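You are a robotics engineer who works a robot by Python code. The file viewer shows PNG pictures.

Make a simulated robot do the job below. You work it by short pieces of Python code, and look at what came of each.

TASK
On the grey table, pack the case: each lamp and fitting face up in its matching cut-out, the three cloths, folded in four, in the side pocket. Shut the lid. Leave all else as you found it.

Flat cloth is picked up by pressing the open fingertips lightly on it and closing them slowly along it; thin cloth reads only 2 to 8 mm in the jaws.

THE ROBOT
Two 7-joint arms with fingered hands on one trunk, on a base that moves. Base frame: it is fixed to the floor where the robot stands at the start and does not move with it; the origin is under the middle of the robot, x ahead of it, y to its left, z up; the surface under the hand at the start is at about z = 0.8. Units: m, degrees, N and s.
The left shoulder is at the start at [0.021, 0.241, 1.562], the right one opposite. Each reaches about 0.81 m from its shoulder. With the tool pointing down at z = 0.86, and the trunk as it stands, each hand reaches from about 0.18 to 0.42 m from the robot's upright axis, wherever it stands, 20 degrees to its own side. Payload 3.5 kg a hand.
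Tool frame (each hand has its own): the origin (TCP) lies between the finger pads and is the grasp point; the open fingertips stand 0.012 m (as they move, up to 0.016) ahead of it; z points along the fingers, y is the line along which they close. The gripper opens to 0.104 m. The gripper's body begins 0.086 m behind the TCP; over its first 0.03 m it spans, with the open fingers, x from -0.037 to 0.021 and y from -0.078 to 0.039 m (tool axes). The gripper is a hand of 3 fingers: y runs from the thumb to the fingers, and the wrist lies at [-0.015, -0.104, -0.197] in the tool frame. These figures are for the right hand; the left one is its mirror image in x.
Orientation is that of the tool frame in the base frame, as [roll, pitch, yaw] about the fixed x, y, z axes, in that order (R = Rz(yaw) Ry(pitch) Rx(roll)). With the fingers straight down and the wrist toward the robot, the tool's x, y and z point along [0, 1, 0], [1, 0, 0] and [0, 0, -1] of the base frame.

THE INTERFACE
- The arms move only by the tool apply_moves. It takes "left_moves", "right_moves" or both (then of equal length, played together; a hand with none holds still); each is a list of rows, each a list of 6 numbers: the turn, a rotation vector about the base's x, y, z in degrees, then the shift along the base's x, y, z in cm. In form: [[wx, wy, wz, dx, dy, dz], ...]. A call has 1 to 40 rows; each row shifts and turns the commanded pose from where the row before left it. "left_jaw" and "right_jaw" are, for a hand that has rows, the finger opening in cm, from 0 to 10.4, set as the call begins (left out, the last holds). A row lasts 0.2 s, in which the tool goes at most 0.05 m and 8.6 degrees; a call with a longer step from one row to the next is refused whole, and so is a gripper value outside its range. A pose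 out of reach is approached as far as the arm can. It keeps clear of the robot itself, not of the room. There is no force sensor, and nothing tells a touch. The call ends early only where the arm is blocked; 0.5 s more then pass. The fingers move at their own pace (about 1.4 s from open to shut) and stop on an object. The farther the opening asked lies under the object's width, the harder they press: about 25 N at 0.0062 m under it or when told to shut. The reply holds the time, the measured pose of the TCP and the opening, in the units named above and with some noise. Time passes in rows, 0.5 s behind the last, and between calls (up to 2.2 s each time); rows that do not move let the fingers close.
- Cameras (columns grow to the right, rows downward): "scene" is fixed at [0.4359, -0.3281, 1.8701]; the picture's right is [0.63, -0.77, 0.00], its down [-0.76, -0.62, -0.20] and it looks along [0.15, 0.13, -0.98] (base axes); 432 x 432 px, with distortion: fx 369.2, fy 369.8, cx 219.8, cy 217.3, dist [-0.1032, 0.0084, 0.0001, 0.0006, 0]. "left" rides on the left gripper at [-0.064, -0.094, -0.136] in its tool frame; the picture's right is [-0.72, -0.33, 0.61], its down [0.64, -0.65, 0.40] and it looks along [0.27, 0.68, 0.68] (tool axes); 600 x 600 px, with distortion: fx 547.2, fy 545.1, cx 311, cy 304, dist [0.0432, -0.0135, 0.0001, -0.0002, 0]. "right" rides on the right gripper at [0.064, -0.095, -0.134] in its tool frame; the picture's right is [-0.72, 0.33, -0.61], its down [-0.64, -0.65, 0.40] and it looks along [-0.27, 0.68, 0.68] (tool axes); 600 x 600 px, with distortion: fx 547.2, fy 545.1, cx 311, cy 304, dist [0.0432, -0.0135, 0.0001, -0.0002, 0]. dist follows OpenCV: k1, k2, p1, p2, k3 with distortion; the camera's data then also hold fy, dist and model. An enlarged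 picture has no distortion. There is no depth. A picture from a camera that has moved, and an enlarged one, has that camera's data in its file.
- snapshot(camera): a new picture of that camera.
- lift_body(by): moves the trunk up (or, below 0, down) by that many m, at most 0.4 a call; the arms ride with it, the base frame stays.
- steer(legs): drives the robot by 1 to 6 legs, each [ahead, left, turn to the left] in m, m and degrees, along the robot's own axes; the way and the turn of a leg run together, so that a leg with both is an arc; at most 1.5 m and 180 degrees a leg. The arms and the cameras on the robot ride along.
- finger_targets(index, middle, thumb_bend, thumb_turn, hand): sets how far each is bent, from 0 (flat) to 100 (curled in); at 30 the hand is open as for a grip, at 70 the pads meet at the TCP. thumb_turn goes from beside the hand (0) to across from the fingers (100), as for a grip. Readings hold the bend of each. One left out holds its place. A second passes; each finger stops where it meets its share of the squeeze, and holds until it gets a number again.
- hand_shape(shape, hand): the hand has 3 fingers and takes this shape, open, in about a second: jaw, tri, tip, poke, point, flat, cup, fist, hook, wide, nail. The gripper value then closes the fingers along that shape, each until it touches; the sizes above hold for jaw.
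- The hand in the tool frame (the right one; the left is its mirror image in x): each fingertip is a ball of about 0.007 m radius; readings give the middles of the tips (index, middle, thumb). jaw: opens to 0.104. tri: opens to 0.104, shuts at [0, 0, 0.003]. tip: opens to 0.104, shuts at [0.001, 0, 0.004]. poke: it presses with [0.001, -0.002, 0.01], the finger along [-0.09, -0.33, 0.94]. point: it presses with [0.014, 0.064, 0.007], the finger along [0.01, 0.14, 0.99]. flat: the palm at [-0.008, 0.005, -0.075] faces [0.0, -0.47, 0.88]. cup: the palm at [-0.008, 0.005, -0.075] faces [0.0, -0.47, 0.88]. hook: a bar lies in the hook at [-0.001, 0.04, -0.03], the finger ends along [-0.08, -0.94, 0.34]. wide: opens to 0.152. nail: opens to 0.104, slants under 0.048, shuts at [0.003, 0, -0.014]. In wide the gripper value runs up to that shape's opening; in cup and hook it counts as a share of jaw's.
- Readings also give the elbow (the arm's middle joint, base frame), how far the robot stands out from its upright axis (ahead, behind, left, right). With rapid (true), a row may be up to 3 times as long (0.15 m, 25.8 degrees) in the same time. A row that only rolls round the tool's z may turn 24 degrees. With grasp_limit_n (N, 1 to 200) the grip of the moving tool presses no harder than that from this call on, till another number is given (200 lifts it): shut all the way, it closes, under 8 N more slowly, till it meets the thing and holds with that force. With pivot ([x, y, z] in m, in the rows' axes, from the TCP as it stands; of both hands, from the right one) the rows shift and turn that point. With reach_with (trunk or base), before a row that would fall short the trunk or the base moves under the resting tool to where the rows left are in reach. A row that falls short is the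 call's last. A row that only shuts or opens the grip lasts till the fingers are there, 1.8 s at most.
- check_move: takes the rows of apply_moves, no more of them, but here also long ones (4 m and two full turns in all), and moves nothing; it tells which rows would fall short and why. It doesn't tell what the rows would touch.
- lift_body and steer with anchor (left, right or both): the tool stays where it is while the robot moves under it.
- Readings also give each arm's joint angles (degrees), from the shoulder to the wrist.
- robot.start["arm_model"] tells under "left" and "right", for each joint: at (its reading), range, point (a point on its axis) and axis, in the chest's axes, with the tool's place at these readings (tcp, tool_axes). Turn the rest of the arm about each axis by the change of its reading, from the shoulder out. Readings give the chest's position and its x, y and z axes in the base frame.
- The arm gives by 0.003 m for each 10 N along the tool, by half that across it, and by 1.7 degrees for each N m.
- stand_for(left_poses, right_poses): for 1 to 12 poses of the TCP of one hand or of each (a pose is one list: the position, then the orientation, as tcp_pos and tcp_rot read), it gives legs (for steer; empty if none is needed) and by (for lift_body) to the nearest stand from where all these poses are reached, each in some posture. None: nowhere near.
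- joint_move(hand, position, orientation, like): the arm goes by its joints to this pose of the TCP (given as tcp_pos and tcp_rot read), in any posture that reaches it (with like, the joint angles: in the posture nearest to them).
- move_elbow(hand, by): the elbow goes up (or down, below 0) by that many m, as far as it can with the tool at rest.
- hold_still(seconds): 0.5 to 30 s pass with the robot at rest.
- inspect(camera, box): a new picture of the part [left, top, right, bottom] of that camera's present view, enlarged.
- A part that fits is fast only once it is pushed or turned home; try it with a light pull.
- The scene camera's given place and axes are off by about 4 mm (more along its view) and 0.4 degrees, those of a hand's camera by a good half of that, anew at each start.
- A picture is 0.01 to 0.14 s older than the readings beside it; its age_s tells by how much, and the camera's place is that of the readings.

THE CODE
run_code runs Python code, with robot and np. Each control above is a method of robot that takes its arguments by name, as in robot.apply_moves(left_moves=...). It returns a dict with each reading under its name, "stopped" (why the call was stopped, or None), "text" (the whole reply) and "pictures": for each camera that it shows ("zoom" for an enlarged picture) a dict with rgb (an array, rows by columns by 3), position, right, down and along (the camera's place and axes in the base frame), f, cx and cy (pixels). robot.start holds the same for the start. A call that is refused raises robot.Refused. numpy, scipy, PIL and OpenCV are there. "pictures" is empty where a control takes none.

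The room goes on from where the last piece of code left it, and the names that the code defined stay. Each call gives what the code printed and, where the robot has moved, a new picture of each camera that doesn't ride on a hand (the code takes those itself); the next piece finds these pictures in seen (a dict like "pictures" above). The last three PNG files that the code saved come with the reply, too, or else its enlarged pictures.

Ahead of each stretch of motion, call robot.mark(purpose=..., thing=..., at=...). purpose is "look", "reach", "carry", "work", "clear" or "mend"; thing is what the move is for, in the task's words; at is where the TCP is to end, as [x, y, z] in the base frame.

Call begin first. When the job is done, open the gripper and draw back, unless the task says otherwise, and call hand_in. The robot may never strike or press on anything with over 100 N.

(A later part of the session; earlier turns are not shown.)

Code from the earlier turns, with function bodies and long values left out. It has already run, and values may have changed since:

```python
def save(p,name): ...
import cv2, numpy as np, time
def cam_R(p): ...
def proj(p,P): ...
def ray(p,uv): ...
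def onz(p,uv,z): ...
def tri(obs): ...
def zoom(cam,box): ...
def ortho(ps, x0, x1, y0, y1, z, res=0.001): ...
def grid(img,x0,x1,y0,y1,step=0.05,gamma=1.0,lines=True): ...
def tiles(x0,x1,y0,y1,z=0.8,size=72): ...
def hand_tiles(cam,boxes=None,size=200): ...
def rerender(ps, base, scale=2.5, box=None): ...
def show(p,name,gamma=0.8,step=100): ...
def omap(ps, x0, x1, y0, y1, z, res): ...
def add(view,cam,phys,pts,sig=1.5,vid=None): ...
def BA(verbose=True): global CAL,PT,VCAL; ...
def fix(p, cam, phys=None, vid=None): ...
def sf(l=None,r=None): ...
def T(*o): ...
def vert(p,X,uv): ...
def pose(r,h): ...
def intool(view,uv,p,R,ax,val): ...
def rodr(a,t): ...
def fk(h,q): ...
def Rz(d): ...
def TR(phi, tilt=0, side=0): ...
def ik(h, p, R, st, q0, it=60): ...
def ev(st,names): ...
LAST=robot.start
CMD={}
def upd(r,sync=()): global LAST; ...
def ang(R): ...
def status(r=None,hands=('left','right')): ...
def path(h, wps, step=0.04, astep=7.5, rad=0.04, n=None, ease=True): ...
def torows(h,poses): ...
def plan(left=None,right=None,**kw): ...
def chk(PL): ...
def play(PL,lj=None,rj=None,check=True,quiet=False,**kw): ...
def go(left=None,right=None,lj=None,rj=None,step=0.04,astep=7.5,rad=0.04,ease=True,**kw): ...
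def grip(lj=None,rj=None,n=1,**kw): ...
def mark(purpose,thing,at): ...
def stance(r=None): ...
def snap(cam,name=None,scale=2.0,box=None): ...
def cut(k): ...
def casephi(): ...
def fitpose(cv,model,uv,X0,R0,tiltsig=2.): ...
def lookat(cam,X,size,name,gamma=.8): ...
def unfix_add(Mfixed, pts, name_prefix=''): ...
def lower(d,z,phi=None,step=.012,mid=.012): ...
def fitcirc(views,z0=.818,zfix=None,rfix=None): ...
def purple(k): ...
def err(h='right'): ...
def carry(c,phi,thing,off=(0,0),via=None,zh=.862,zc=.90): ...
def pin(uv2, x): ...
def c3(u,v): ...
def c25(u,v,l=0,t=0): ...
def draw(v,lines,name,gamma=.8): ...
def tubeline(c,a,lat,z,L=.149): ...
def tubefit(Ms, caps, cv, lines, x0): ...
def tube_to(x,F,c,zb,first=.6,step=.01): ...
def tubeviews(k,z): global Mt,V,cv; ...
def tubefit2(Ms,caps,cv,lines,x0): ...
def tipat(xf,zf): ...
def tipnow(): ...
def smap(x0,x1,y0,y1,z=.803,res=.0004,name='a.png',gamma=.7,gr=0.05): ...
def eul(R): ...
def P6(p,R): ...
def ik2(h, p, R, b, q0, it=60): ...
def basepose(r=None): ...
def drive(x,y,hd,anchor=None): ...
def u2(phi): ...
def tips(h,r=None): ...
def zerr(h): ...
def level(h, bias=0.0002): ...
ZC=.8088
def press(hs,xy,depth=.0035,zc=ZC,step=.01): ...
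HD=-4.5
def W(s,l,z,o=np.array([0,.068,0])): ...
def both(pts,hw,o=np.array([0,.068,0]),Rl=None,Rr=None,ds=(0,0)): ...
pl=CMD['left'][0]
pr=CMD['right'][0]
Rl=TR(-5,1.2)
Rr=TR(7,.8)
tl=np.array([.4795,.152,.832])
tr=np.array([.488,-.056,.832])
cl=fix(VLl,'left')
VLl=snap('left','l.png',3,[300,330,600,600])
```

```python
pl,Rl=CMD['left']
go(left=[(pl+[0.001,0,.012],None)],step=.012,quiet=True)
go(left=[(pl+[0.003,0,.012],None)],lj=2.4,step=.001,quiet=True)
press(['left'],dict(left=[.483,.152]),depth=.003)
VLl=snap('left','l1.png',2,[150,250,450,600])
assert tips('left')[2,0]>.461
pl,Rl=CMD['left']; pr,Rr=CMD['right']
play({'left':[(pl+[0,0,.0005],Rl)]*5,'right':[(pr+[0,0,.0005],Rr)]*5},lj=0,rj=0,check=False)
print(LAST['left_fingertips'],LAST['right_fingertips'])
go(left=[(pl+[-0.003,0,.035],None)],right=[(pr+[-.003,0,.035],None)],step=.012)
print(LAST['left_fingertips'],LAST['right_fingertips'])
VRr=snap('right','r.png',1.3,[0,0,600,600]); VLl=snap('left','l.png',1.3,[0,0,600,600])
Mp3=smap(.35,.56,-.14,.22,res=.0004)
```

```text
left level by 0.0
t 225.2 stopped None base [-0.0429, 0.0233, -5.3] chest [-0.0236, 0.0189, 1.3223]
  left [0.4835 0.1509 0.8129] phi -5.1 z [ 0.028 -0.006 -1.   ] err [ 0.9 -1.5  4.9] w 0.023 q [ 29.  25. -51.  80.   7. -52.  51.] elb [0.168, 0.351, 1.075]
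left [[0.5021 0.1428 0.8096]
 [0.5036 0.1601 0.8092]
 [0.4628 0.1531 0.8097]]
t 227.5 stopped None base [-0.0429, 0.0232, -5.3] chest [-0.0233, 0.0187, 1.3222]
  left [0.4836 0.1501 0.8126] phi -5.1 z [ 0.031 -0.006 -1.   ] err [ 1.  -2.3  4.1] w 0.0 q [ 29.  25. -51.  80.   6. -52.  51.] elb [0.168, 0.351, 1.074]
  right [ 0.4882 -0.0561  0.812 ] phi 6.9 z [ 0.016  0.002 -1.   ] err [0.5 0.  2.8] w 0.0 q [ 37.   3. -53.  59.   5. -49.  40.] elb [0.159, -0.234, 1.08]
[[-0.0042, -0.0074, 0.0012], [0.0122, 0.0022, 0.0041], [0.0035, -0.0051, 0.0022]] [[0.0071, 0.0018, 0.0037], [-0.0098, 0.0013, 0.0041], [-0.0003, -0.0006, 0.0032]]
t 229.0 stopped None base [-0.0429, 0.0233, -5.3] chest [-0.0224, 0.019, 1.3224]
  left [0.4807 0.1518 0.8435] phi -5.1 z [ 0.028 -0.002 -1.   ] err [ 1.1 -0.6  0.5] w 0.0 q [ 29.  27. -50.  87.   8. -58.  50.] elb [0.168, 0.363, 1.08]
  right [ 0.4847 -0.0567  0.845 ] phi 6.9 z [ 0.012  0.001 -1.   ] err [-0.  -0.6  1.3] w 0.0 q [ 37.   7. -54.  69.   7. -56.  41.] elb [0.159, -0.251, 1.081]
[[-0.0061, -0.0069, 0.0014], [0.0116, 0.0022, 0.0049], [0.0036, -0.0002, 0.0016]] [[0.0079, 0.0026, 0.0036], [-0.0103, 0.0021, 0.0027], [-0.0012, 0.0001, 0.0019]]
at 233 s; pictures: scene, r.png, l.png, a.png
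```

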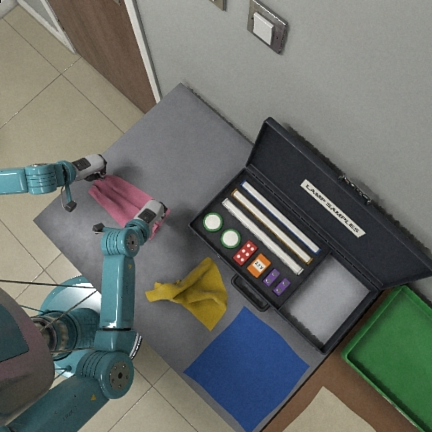

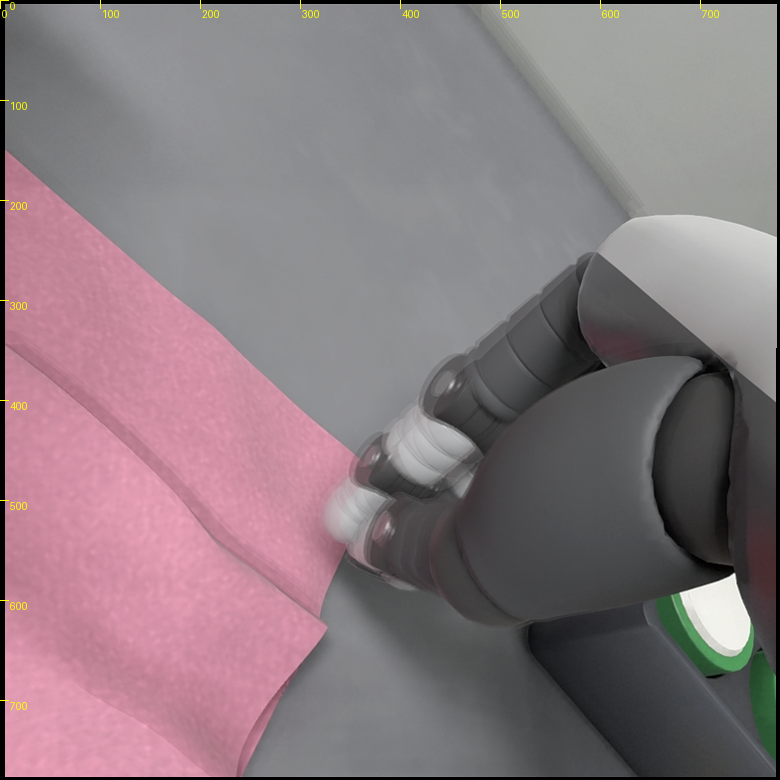

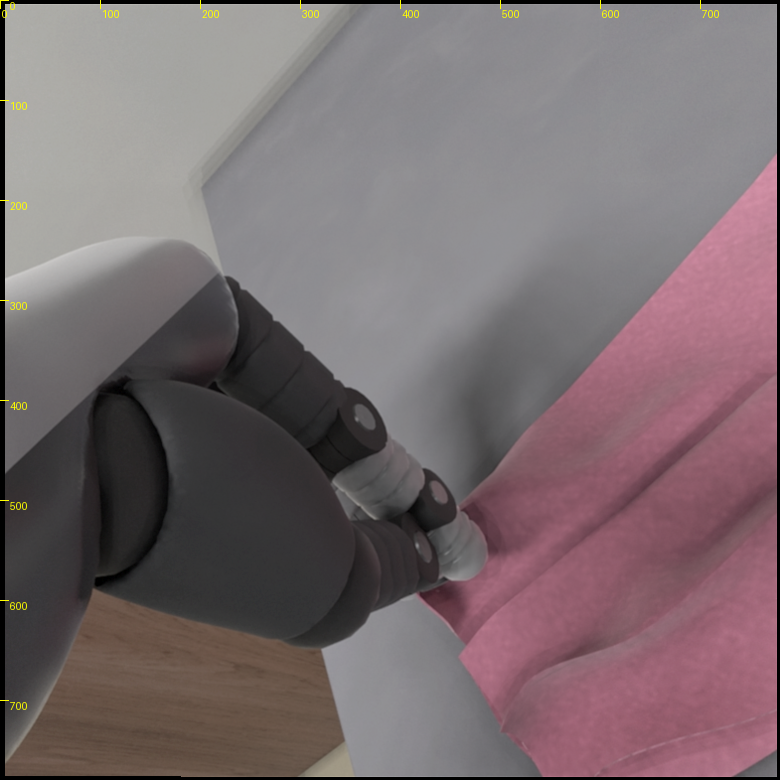

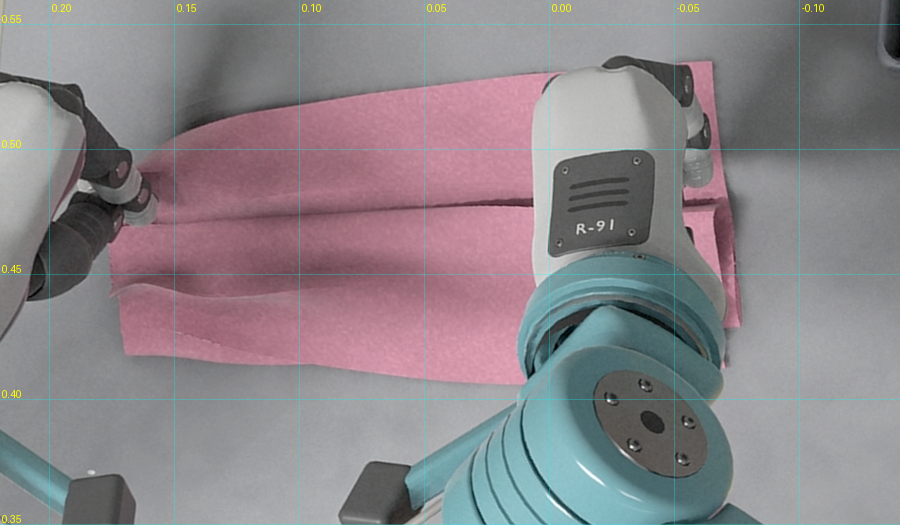

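```python
BIAS={'left':0.0002,'right':0.0008}
def press(hs,xy,depth=.004,zc=ZC,step=.01):
    Wp={}
    for h in hs:
        Rn,a=level(h,BIAS[h]); p,R=pose(LAST,h); Rm=Rn@CMD[h][1].T@R
        tz=(np.array(LAST[h+'_fingertips'])@Rm.T)[:,2]; e=p-CMD[h][0]
        t=np.array([xy[h][0],xy[h][1],zc-(tz[2]+tz[:2].mean())/2-depth])-e*[.7,.7,1]
        Wp[h]=[(t+[0,0,.009],Rn),(t,None)]; print(h,'level by',round(a,1))
    go(**Wp,step=step,rad=.003)
    for h in hs: print(h,tips(h))
Rr=TR(8,0); tr=np.array([.5075,-.047,.832])
go(right=[(tr,Rr)],rj=2.9,step=.008,astep=2)
press(['right'],dict(right=tr))
VRr=snap('right','r1.png',2,[150,250,450,600])
grip(rj=0,n=4); print(LAST['right_fingertips'],tips('right'))
VRr=snap('right','r.png',2,[150,250,450,600])
```

```text
t 236.8 stopped None base [-0.0429, 0.0233, -5.3] chest [-0.0225, 0.0189, 1.3224]
  right [ 0.5075 -0.0474  0.8326] phi 7.9 z [ 0.  0. -1.] err [ 0.  -0.4  0.6] w 0.0269 q [ 42.   2. -54.  56.  10. -50.  38.] elb [0.178, -0.225, 1.096]
right level by -1.4
t 238.0 stopped None base [-0.0429, 0.0233, -5.3] chest [-0.0232, 0.019, 1.3225]
  right [ 0.5079 -0.046   0.8128] phi 8.0 z [ 0.026  0.004 -1.   ] err [0.4 0.7 5.1] w 0.0278 q [ 41.  -0. -54.  50.   7. -44.  39.] elb [0.176, -0.216, 1.094]
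right [[ 0.5285 -0.037   0.8085]
 [ 0.5299 -0.0539  0.8098]
 [ 0.4858 -0.0502  0.8088]]
t 239.4 stopped None base [-0.0429, 0.0233, -5.3] chest [-0.0234, 0.019, 1.3225]
  right [ 0.5079 -0.0453  0.813 ] phi 8.0 z [ 0.027  0.006 -1.   ] err [0.4 1.4 5.3] w 0.0 q [ 41.  -0. -54.  50.   7. -44.  39.] elb [0.176, -0.216, 1.094]
[[0.0064, 0.0021, 0.0047], [-0.0109, 0.0027, 0.0055], [-0.0004, -0.0121, 0.0037]] [[ 0.5092 -0.0386  0.8084]
 [ 0.5122 -0.0557  0.8076]
 [ 0.4961 -0.0474  0.809 ]]
at 240 s; pictures: scene, r1.png, r.png
```

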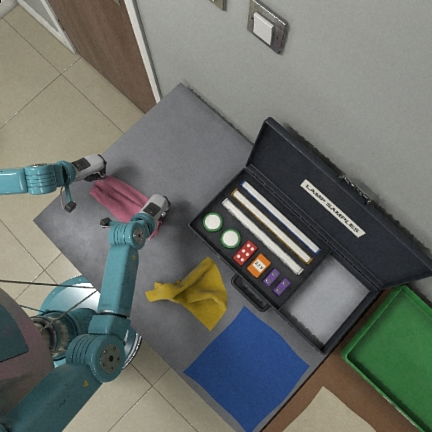

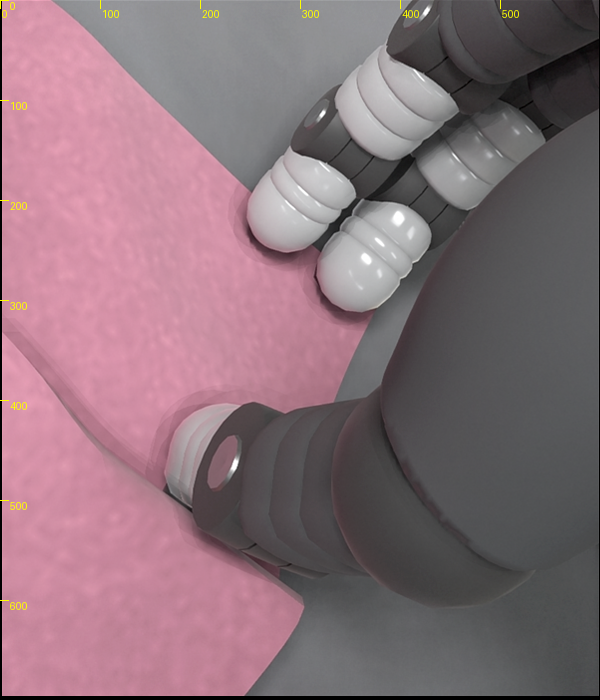

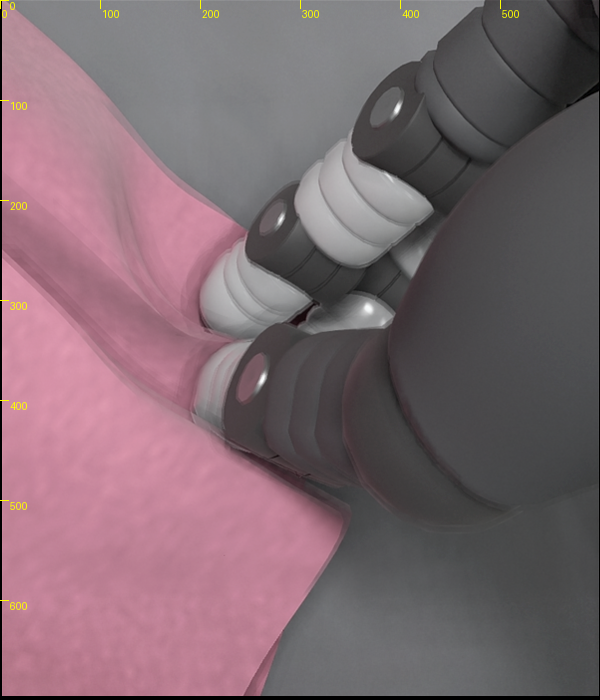

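```python
pl,Rl=CMD['left']; pr,Rr=CMD['right']
go(left=[(np.array([.488,.150,.875]),None)],right=[(np.array([.50,-.05,.875]),None)],step=.012)
print(LAST['left_fingertips'],LAST['right_fingertips'])
VRr=snap('right','r.png',1.3,[0,0,600,600]); VLl=snap('left','l.png',1.3,[0,0,600,600])
Mp3=smap(.35,.58,-.14,.22,res=.0004)
```

```text
t 242.3 stopped None base [-0.0429, 0.0233, -5.3] chest [-0.0226, 0.019, 1.323]
  left [0.4884 0.1489 0.8752] phi -5.1 z [ 0.028 -0.002 -1.   ] err [ 0.4 -1.1  0.2] w 0.0 q [ 32.  28. -50.  91.  12. -63.  50.] elb [0.179, 0.367, 1.09]
  right [ 0.5    -0.0502  0.8762] phi 7.9 z [ 0.026  0.002 -1.   ] err [ 0.  -0.2  1.2] w 0.0 q [ 40.   6. -52.  70.   9. -59.  38.] elb [0.17, -0.247, 1.09]
[[-0.0061, -0.0069, 0.0014], [0.0116, 0.0022, 0.0049], [0.0036, -0.0002, 0.0016]] [[0.0051, -0.0035, 0.0026], [-0.0119, 0.0007, 0.0035], [-0.0017, -0.0093, 0.003]]
at 247 s; pictures: scene, r.png, l.png, a.png
```

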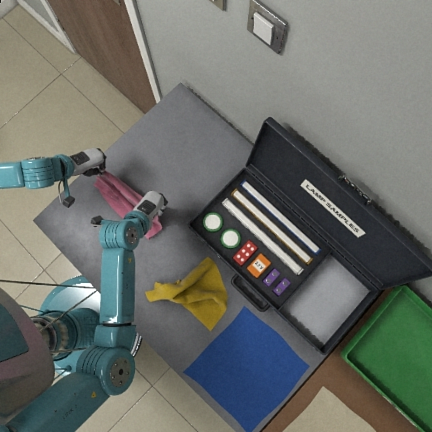

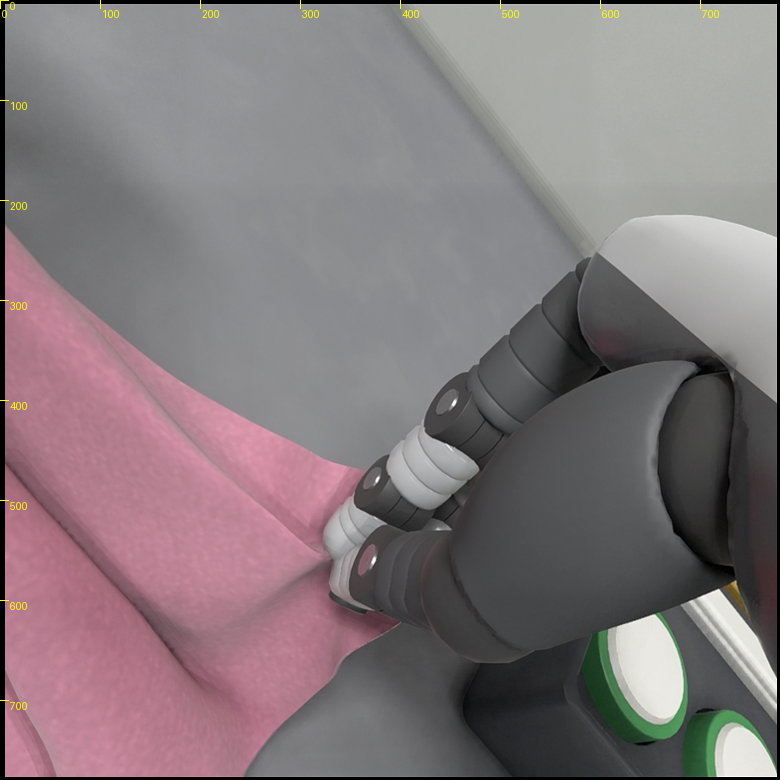

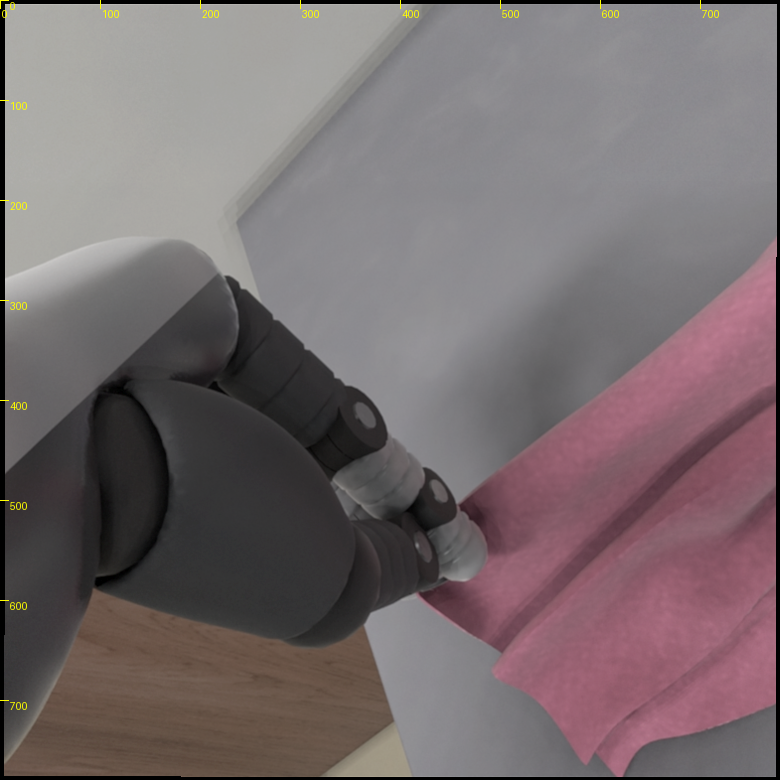

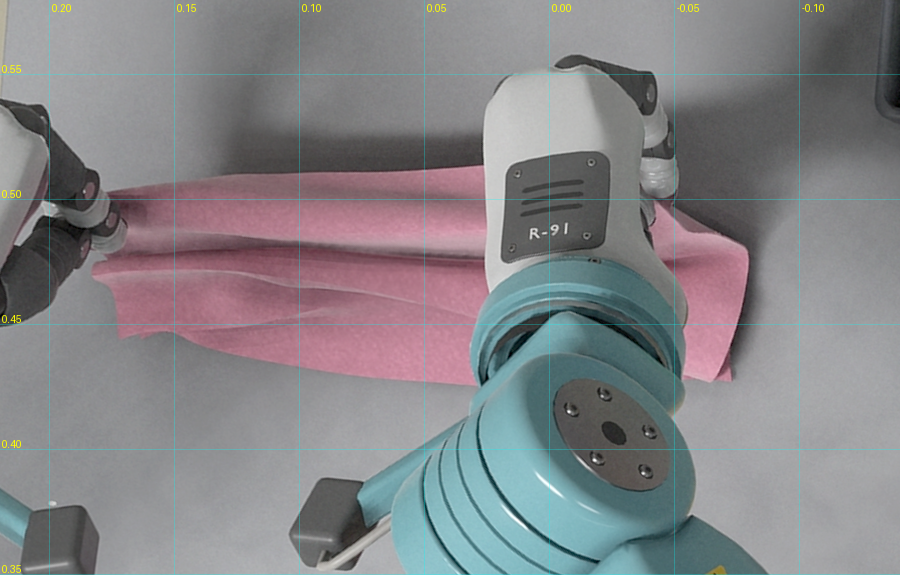

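```python
mark('work','pink cloth',W(.35,-.1,.85))
Rl=TR(HD-8,0); Rr=TR(HD+8,0)
o1=np.array([0,.08,0])
PL=plan(**both([(.515,.97),(.57,1.075),(.615,1.07)],.101,o=o1,Rl=Rl,Rr=Rr),step=.025,rad=.03)
play(PL)
z=lookat('scene',[.6,.03,.95],150,'a0.png')
VRr=snap('right','r.png',1,[0,0,600,600]); VLl=snap('left','l.png',1,[0,0,600,600])
print(LAST['left_fingertips'],LAST['right_fingertips'])
```

```text
t 250.1 stopped None base [-0.0429, 0.0233, -5.3] chest [-0.0225, 0.0189, 1.322]
  left [0.6214 0.1317 1.0703] phi -12.4 z [-0.  0. -1.] err [ 0.4 -0.7  0.3] w 0.0 q [ 65.  19. -45.  68.  36. -74.  24.] elb [0.291, 0.312, 1.2009]
  right [ 0.605  -0.0681  1.0714] phi 3.5 z [ 0.    -0.003 -1.   ] err [-0.2  0.8  1.4] w 0.0 q [ 69.  -1. -46.  53.  24. -73.  29.] elb [0.26, -0.219, 1.215]
[[-0.0061, -0.0069, 0.0014], [0.0116, 0.0022, 0.0049], [0.0036, -0.0002, 0.0016]] [[0.0058, -0.0029, 0.0023], [-0.0119, 0.0007, 0.0035], [-0.0007, -0.0079, 0.003]]
at 252 s; pictures: scene, a0.png, r.png, l.png
```

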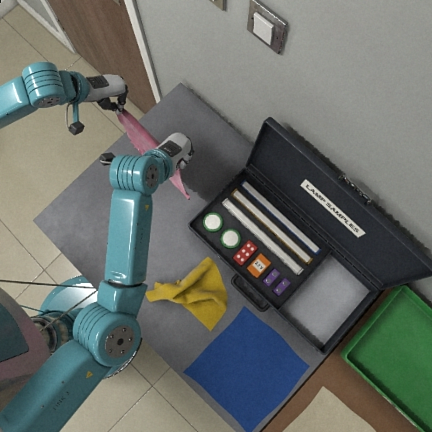

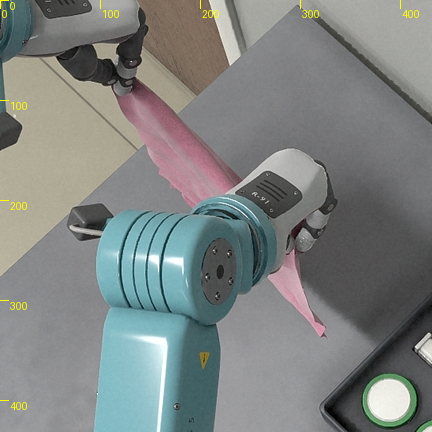

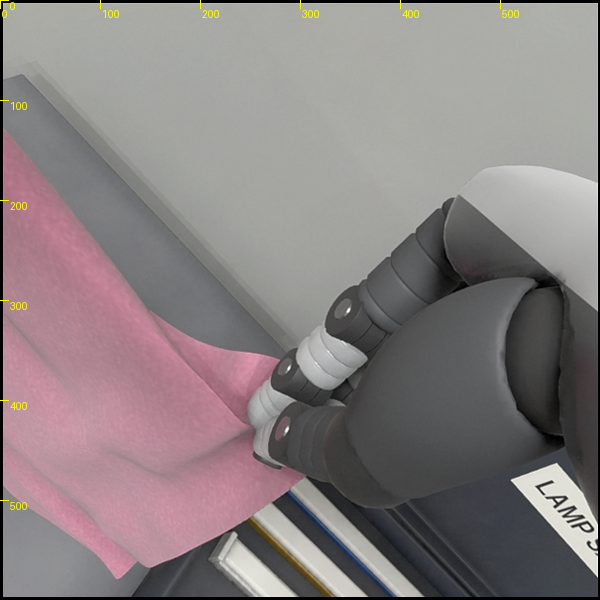

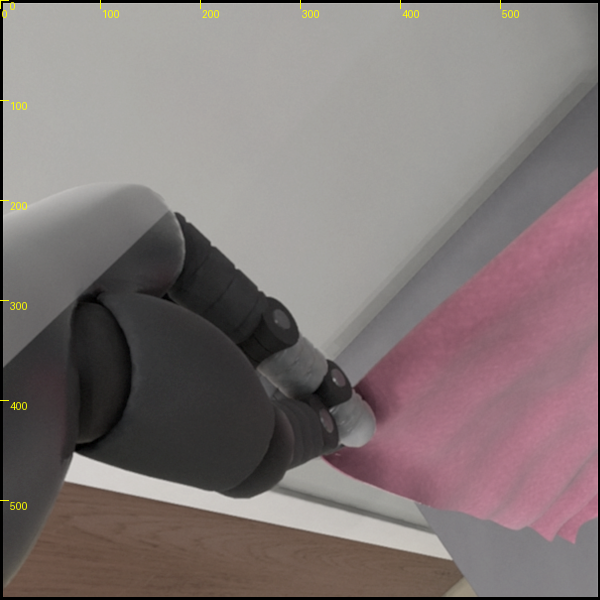

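```python
status()
import inspect as _I
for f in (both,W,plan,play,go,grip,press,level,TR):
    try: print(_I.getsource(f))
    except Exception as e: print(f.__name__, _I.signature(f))
v=snap('scene','a.png',2)
```

```text
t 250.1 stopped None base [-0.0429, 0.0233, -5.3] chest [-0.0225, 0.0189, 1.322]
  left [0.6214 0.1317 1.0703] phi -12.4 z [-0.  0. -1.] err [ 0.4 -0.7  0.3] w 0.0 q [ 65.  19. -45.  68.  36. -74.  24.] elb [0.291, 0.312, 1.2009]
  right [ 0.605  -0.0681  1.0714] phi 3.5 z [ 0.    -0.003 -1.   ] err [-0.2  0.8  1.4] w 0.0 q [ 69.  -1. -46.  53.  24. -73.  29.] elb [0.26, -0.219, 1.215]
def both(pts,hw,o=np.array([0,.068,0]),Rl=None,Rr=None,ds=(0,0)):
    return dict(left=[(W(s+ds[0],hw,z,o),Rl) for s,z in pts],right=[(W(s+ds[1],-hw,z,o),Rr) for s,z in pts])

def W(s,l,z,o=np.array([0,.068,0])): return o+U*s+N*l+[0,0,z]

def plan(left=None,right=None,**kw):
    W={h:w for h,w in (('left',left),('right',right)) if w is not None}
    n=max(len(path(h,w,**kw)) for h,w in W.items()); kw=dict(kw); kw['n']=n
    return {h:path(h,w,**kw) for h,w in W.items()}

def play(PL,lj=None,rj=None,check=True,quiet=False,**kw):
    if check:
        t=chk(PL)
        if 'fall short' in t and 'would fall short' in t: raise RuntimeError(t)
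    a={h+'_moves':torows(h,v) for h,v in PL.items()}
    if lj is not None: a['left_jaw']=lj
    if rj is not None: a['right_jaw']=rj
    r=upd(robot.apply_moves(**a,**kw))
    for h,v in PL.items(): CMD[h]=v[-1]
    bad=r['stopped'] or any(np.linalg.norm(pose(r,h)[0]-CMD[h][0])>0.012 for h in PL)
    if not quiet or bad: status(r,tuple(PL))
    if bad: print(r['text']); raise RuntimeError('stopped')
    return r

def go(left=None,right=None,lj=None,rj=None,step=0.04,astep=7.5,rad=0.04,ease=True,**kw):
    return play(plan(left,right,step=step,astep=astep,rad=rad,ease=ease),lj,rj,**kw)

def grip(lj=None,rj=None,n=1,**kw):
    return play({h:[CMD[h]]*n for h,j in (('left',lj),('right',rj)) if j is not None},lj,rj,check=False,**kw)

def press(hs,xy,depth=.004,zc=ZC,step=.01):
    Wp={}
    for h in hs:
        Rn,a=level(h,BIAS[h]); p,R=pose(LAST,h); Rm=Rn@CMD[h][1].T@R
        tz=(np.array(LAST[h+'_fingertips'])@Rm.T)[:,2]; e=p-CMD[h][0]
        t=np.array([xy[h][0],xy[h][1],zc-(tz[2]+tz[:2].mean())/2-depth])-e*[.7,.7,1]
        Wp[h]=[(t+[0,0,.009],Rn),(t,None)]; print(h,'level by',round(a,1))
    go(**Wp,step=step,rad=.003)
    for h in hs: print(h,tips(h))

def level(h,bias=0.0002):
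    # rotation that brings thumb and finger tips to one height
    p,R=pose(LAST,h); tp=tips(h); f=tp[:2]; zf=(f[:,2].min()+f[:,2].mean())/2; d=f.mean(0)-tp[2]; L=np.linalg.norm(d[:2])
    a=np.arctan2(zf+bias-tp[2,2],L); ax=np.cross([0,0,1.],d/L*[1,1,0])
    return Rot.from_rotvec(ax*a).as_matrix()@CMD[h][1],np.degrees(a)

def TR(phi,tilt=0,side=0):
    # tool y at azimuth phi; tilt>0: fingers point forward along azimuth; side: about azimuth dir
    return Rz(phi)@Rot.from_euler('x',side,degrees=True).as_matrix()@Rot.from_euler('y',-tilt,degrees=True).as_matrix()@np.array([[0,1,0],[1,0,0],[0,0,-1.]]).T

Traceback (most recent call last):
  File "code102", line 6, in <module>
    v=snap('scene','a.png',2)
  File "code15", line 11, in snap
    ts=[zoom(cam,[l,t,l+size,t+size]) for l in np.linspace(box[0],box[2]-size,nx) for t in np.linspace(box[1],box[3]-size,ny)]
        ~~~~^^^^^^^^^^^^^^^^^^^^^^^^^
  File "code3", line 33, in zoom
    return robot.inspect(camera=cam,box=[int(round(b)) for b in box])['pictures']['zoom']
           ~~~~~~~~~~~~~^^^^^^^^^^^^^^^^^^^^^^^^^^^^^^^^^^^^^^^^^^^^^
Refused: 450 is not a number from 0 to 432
at 253 s; pictures: 988_zoom.png
```

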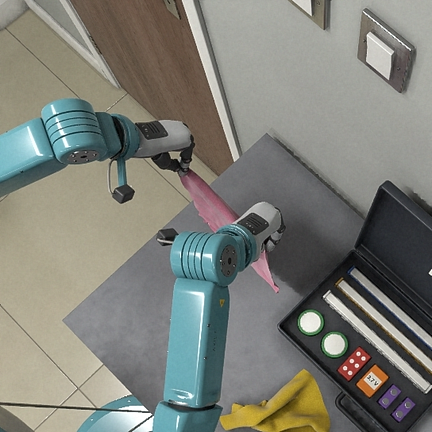

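```python
mark('work','pink cloth',W(.345,0,.85,o1))
play(plan(**both([(.60,1.025),(.47,.92),(.345,.85)],.101,o=o1),step=.02,rad=.03))
v=smap(.25,.65,-.16,.24)
```

```text
t 257.8 stopped None base [-0.0429, 0.0233, -5.3] chest [-0.0225, 0.019, 1.3229]
  left [0.3521 0.1529 0.8509] phi -12.4 z [ 0.004  0.001 -1.   ] err [ 0.2 -0.7  0.9] w 0.0 q [ 15.  39. -53. 114.   2. -64.  55.] elb [0.1, 0.422, 1.082]
  right [ 0.3355 -0.0475  0.8514] phi 3.5 z [ 0.002 -0.003 -1.   ] err [-0.5  0.3  1.4] w 0.0 q [ 21.  18. -62. 104.  -6. -75.  57.] elb [0.073, -0.299, 1.045]
at 258 s; pictures: scene, a.png
```

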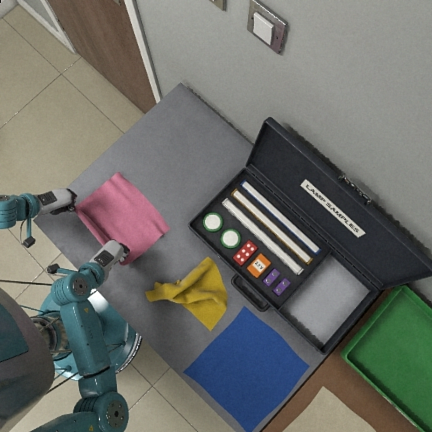

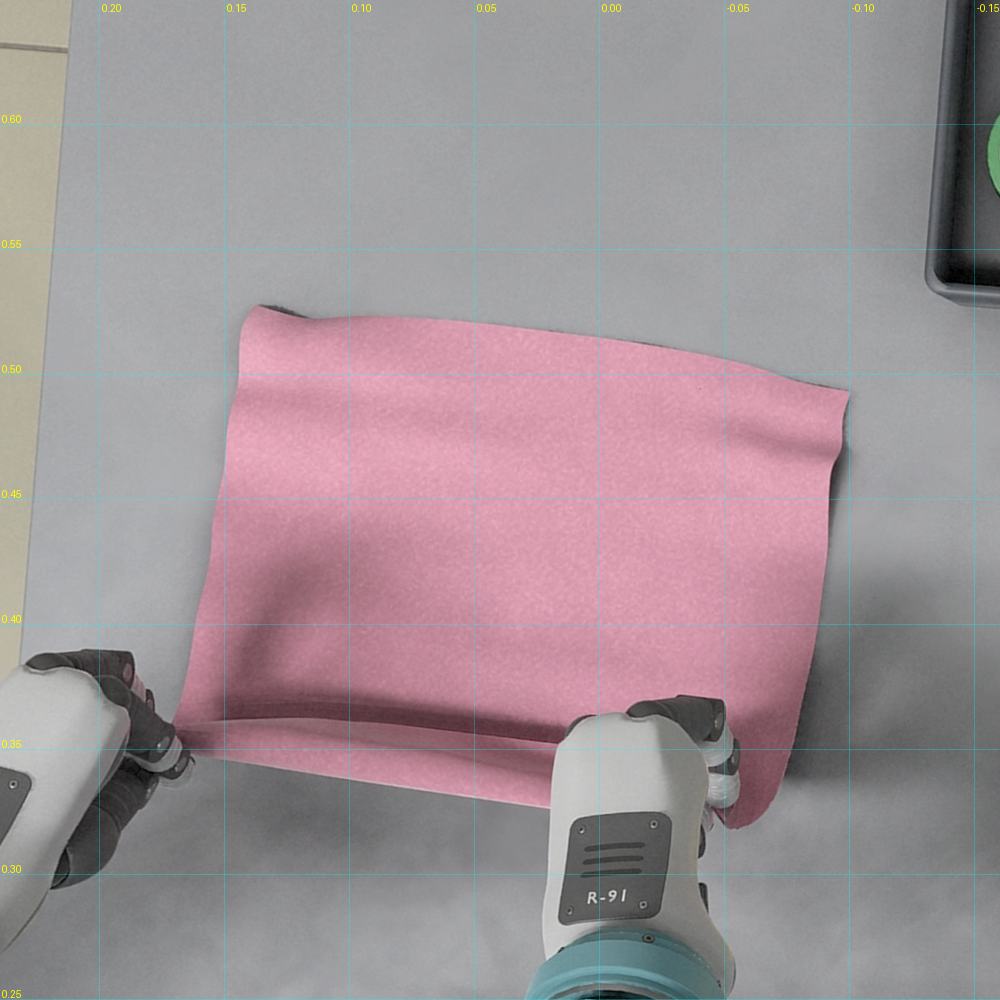

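```python
a=robot.snapshot(camera='left')['pictures']['left']; b=robot.snapshot(camera='right')['pictures']['right']
from PIL import Image
Image.fromarray(np.hstack([a['rgb'],b['rgb']])).save('b.png')
VLp,VRp=a,b
```

```text
at 258 s; pictures: b.png
```

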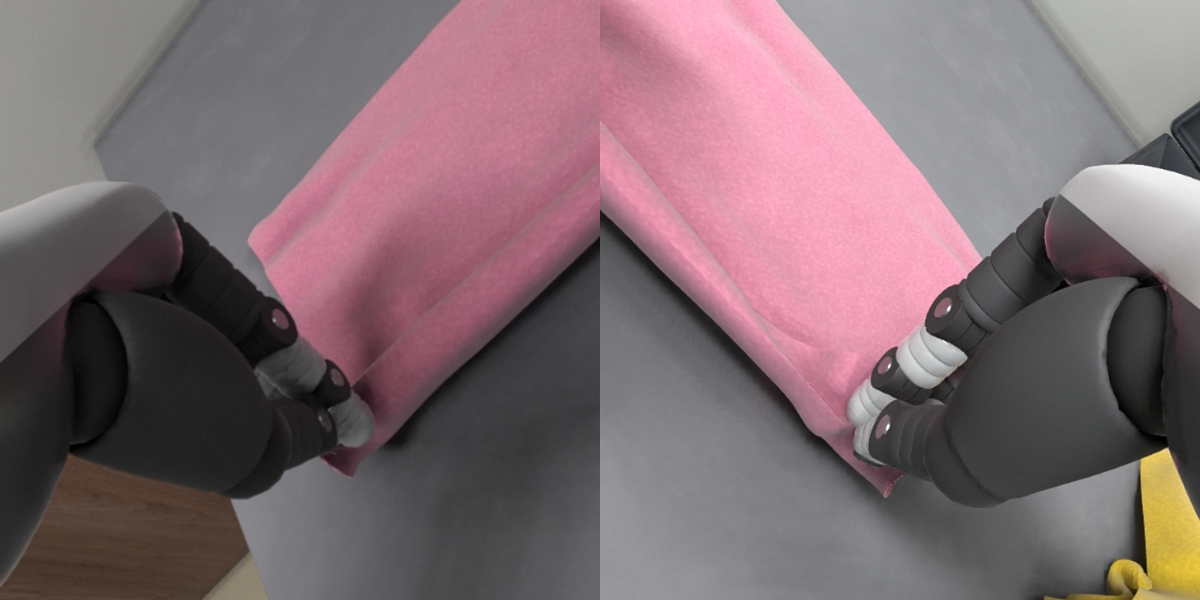

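```python
Lf=np.array([.479,.130]); Rf=np.array([.453,-.070]); d=u2(-8)[:2]
prof=[(-.075,.884),(-.022,.868),(.001,.846),(0,.826)]
mark('work','pink cloth',[*Rf,.826])
go(left=[(np.r_[Lf+d*s,z],None) for s,z in prof],right=[(np.r_[Rf+d*s,z],None) for s,z in prof],step=.016,rad=.02)
v=smap(.30,.60,-.14,.22)
a=robot.snapshot(camera='left')['pictures']['left']; b=robot.snapshot(camera='right')['pictures']['right']
Image.fromarray(np.hstack([a['rgb'],b['rgb']])).save('b.png')
```

```text
t 260.5 stopped None base [-0.0429, 0.0233, -5.3] chest [-0.0224, 0.019, 1.3225]
  left [0.4801 0.1292 0.8267] phi -12.4 z [ 0.004  0.001 -1.   ] err [ 1.1 -0.8  0.7] w 0.0 q [ 31.  25. -52.  81.  13. -53.  42.] elb [0.176, 0.349, 1.079]
  right [ 0.453  -0.0695  0.8271] phi 3.4 z [ 0.002 -0.003 -1.   ] err [0.  0.5 1.1] w 0.0 q [ 34.  11. -57.  75.   4. -59.  49.] elb [0.139, -0.269, 1.07]
at 261 s; pictures: scene, a.png, b.png
```

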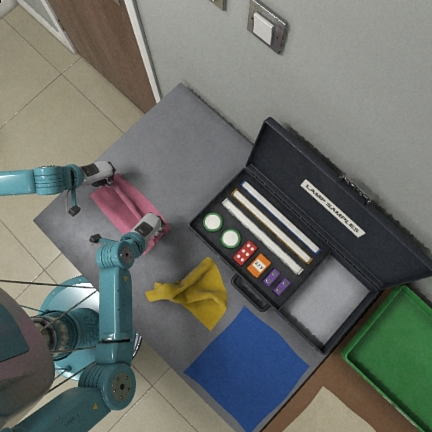

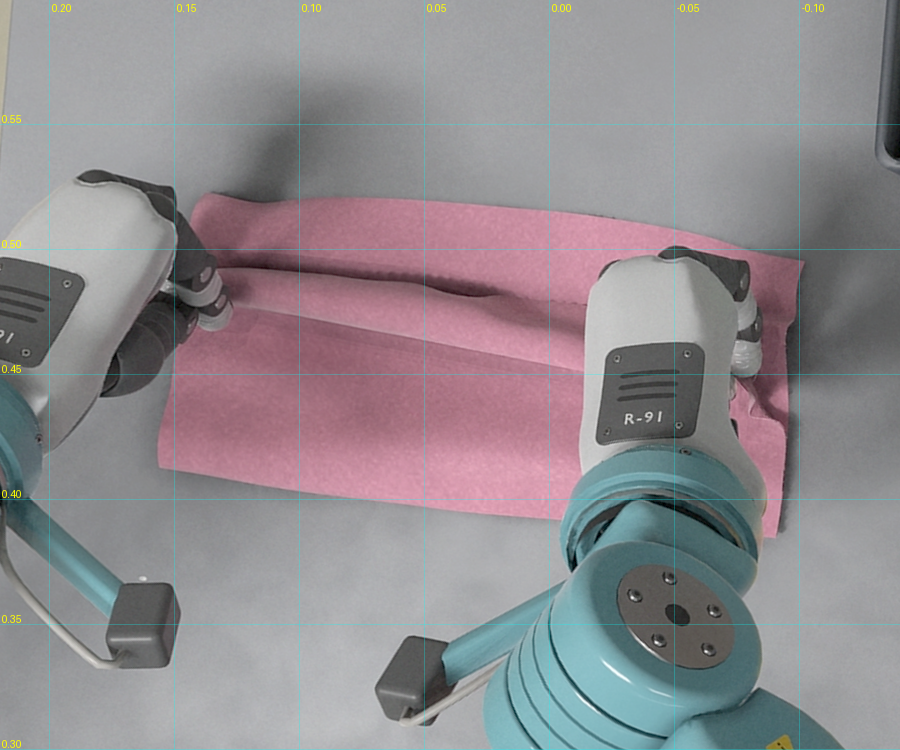

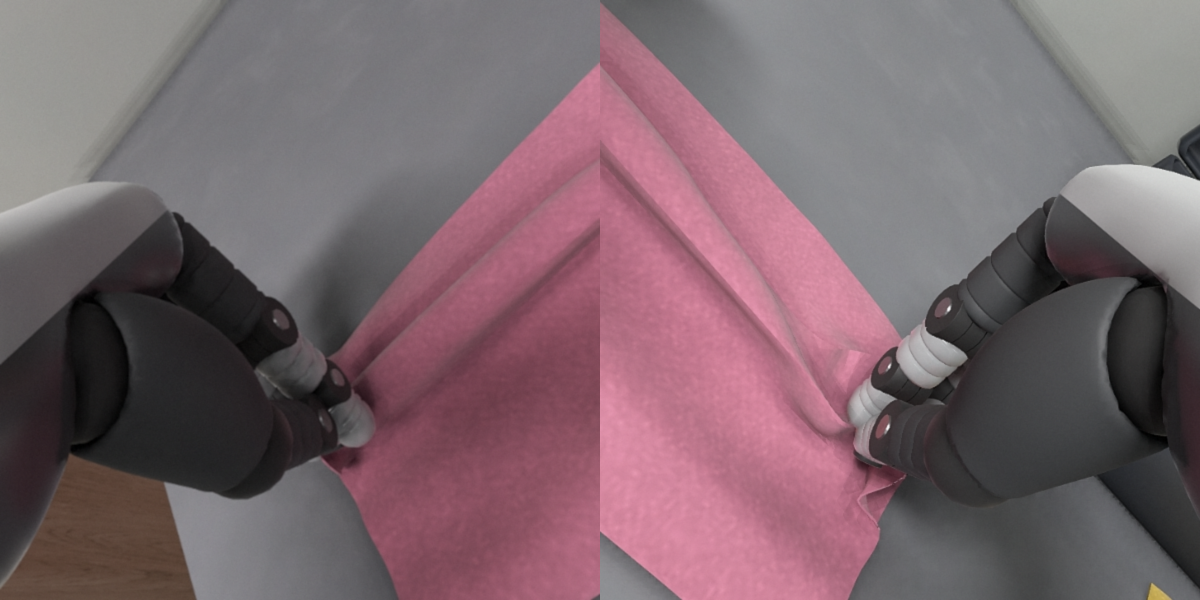

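```python
mark('work','pink cloth',[*(Rf+d*.017),.817])
go(left=[(np.r_[Lf,.8175],None)],right=[(np.r_[Rf,.8165],None)],step=.008,quiet=True)
go(left=[(np.r_[Lf+d*.018,.8175],None)],right=[(np.r_[Rf+d*.018,.8165],None)],lj=3.6,rj=3.6,step=.006,ease=False)
print(tips('left'),tips('right'))
v=smap(.35,.58,-.14,.22)
a=robot.snapshot(camera='left')['pictures']['left']; b=robot.snapshot(camera='right')['pictures']['right']
Image.fromarray(np.hstack([a['rgb'],b['rgb']])).save('b.png')
```

```text
t 262.7 stopped None base [-0.0429, 0.0233, -5.3] chest [-0.0227, 0.019, 1.3228]
  left [0.4972 0.1265 0.8186] phi -12.4 z [ 0.004  0.001 -1.   ] err [ 0.4 -1.   1.1] w 0.0371 q [ 34.  23. -53.  75.  14. -50.  42.] elb [0.189, 0.337, 1.084]
  right [ 0.4712 -0.0723  0.8175] phi 3.4 z [ 0.002 -0.003 -1.   ] err [0.4 0.2 1. ] w 0.0346 q [ 36.   8. -56.  68.   5. -54.  47.] elb [0.15, -0.258, 1.077]
[[0.5203 0.1159 0.8143]
 [0.5241 0.1325 0.8146]
 [0.472  0.1317 0.815 ]] [[ 0.496  -0.064   0.8134]
 [ 0.4962 -0.0814  0.8138]
 [ 0.445  -0.0739  0.8146]]
at 263 s; pictures: scene, a.png, b.png
```

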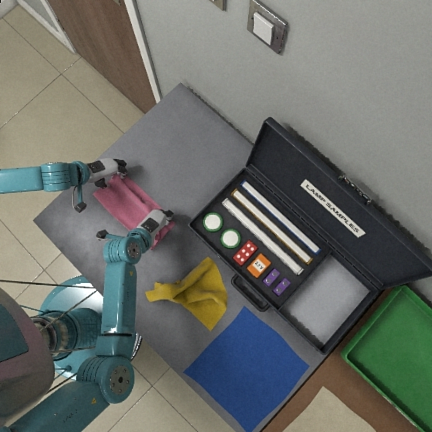

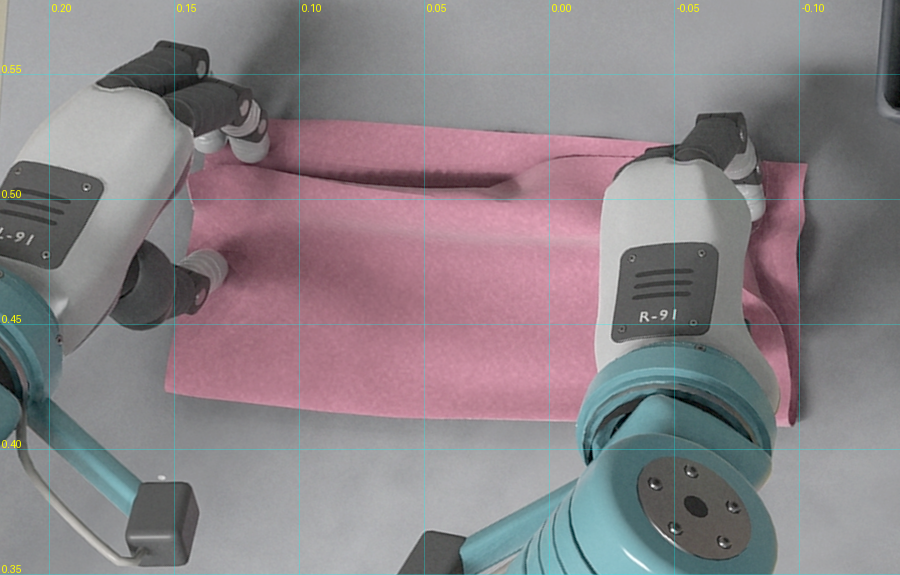

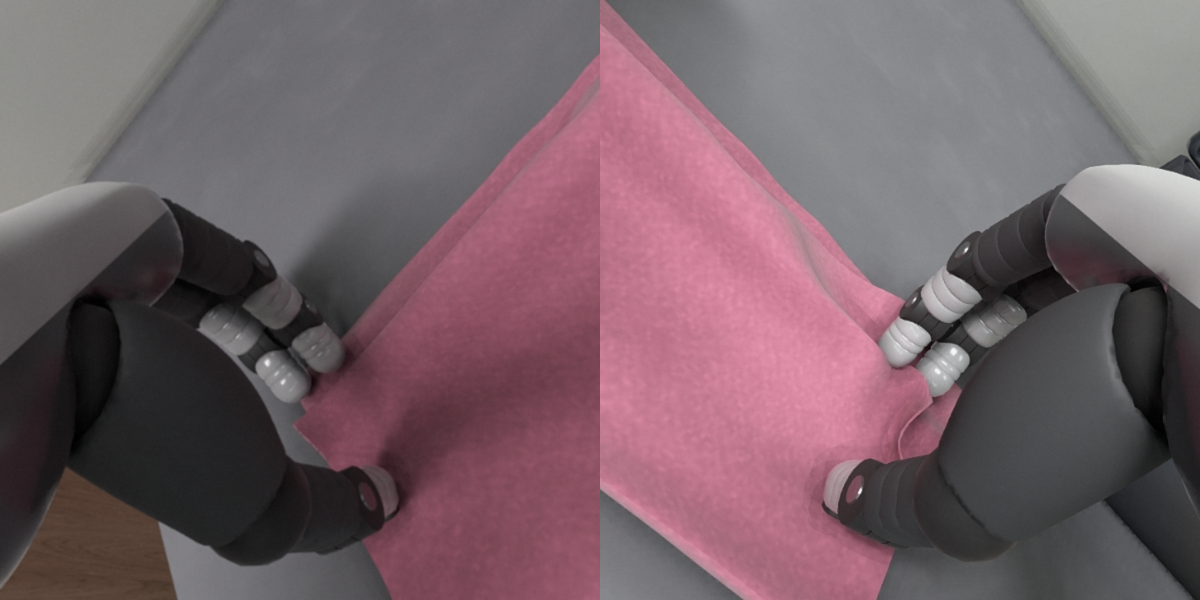

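```python
pl,Rl=CMD['left']; pr,Rr=CMD['right']
mark('clear','pink cloth',[.40,-.10,.93])
go(left=[(pl+[0.002,0,.03],None),(np.array([.42,.25,.95]),TR(-20))],right=[(pr+[0.002,0,.03],None),(np.array([.43,-.06,.93]),TR(55))],lj=3.6,rj=3.2,step=.03,rad=.02)
v=smap(.35,.58,-.14,.22)
```

```text
t 265.3 stopped None base [-0.0429, 0.0233, -5.3] chest [-0.0225, 0.0189, 1.3224]
  left [0.4206 0.2486 0.9512] phi -19.9 z [ 0.002 -0.001 -1.   ] err [ 0.6 -1.4  1.2] w 0.0371 q [ 26.  58. -43. 116.  36. -58.  36.] elb [0.128, 0.494, 1.167]
  right [ 0.4298 -0.0595  0.9315] phi 55.2 z [ 0.005 -0.002 -1.   ] err [-0.2  0.5  1.5] w 0.032 q [ 49.  25. -64.  89.  56. -56.  -8.] elb [0.18, -0.347, 1.135]
at 265 s; pictures: scene, a.png
```

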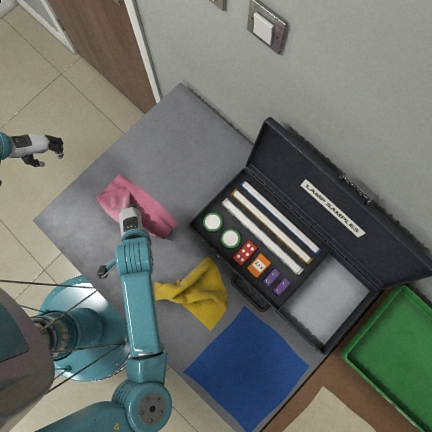

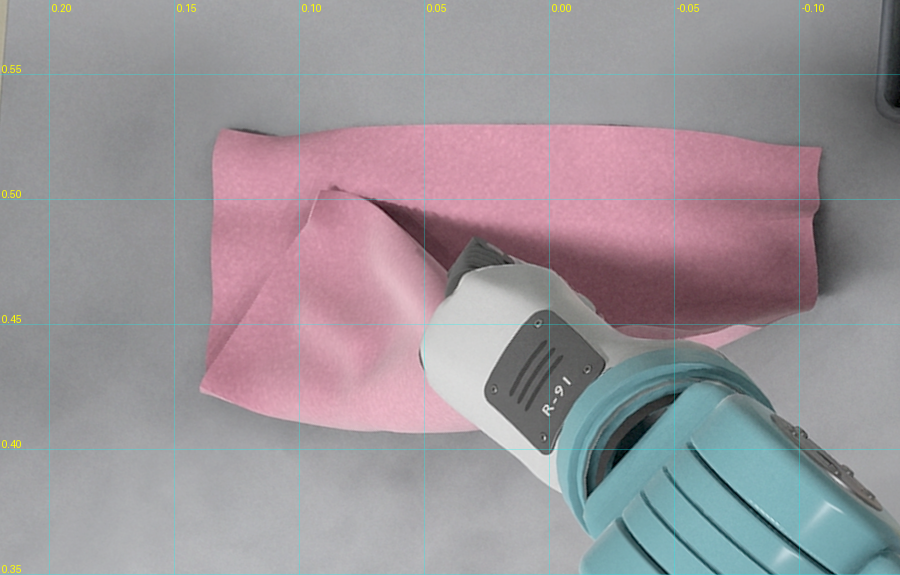

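```python
a=robot.snapshot(camera='left')['pictures']['left']; b=robot.snapshot(camera='right')['pictures']['right']
Image.fromarray(np.hstack([a['rgb'],b['rgb']])).save('b.png')
print(tips('right'))
z=lookat('right',pose(LAST,'right')[0],220,'a.png')
```

```text
[[ 0.4373 -0.037   0.9273]
 [ 0.4524 -0.0468  0.9271]
 [ 0.4153 -0.0796  0.9279]]
at 265 s; pictures: b.png, a.png
```

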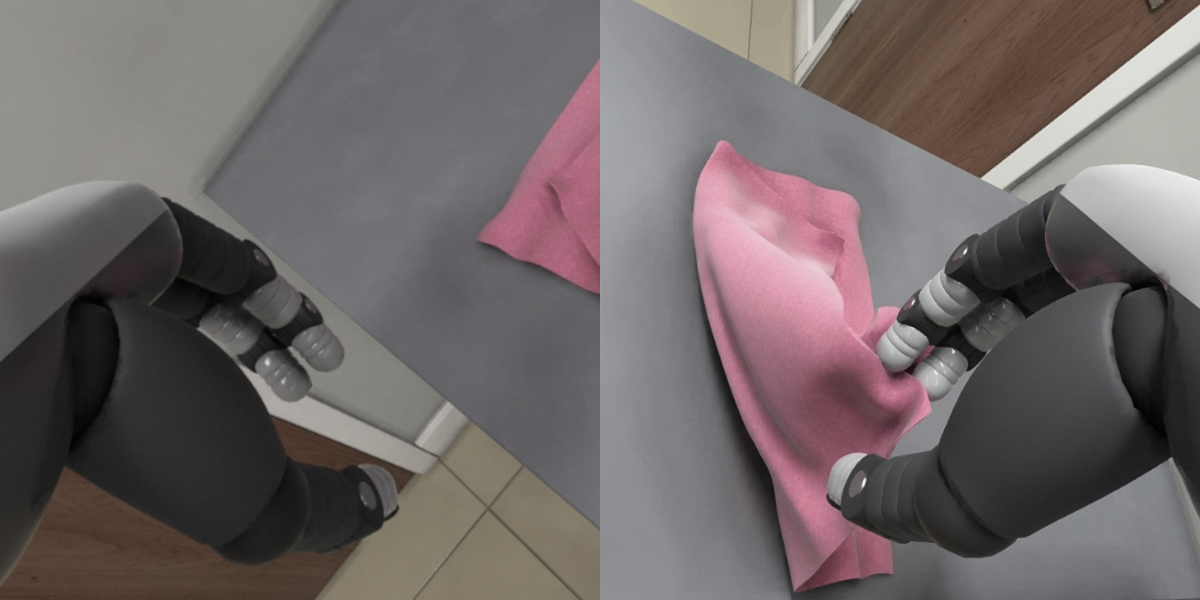

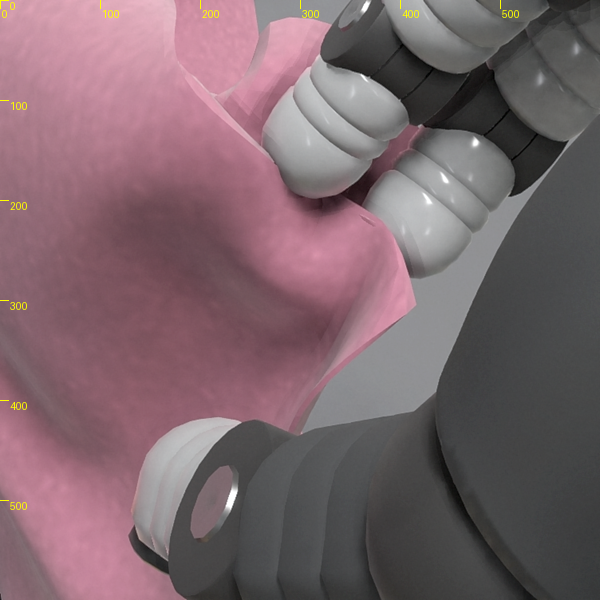

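```python
mark('mend','pink cloth',[.478,-.078,.826])
go(right=[(np.array([.462,-.078,.875]),TR(8)),(np.array([.478,-.078,.826]),TR(0))],step=.025,rad=.02)
v=smap(.35,.58,-.14,.22)
a=robot.snapshot(camera='left')['pictures']['left']; b=robot.snapshot(camera='right')['pictures']['right']
Image.fromarray(np.hstack([a['rgb'],b['rgb']])).save('b.png')
```

```text
t 267.7 stopped None base [-0.0429, 0.0233, -5.3] chest [-0.0226, 0.0189, 1.3232]
  right [ 0.4783 -0.0769  0.8263] phi -0.0 z [ 0.002  0.002 -1.   ] err [0.3 1.1 0.3] w 0.032 q [ 37.   8. -57.  68.   5. -56.  51.] elb [0.156, -0.259, 1.081]
at 268 s; pictures: scene, a.png, b.png
```

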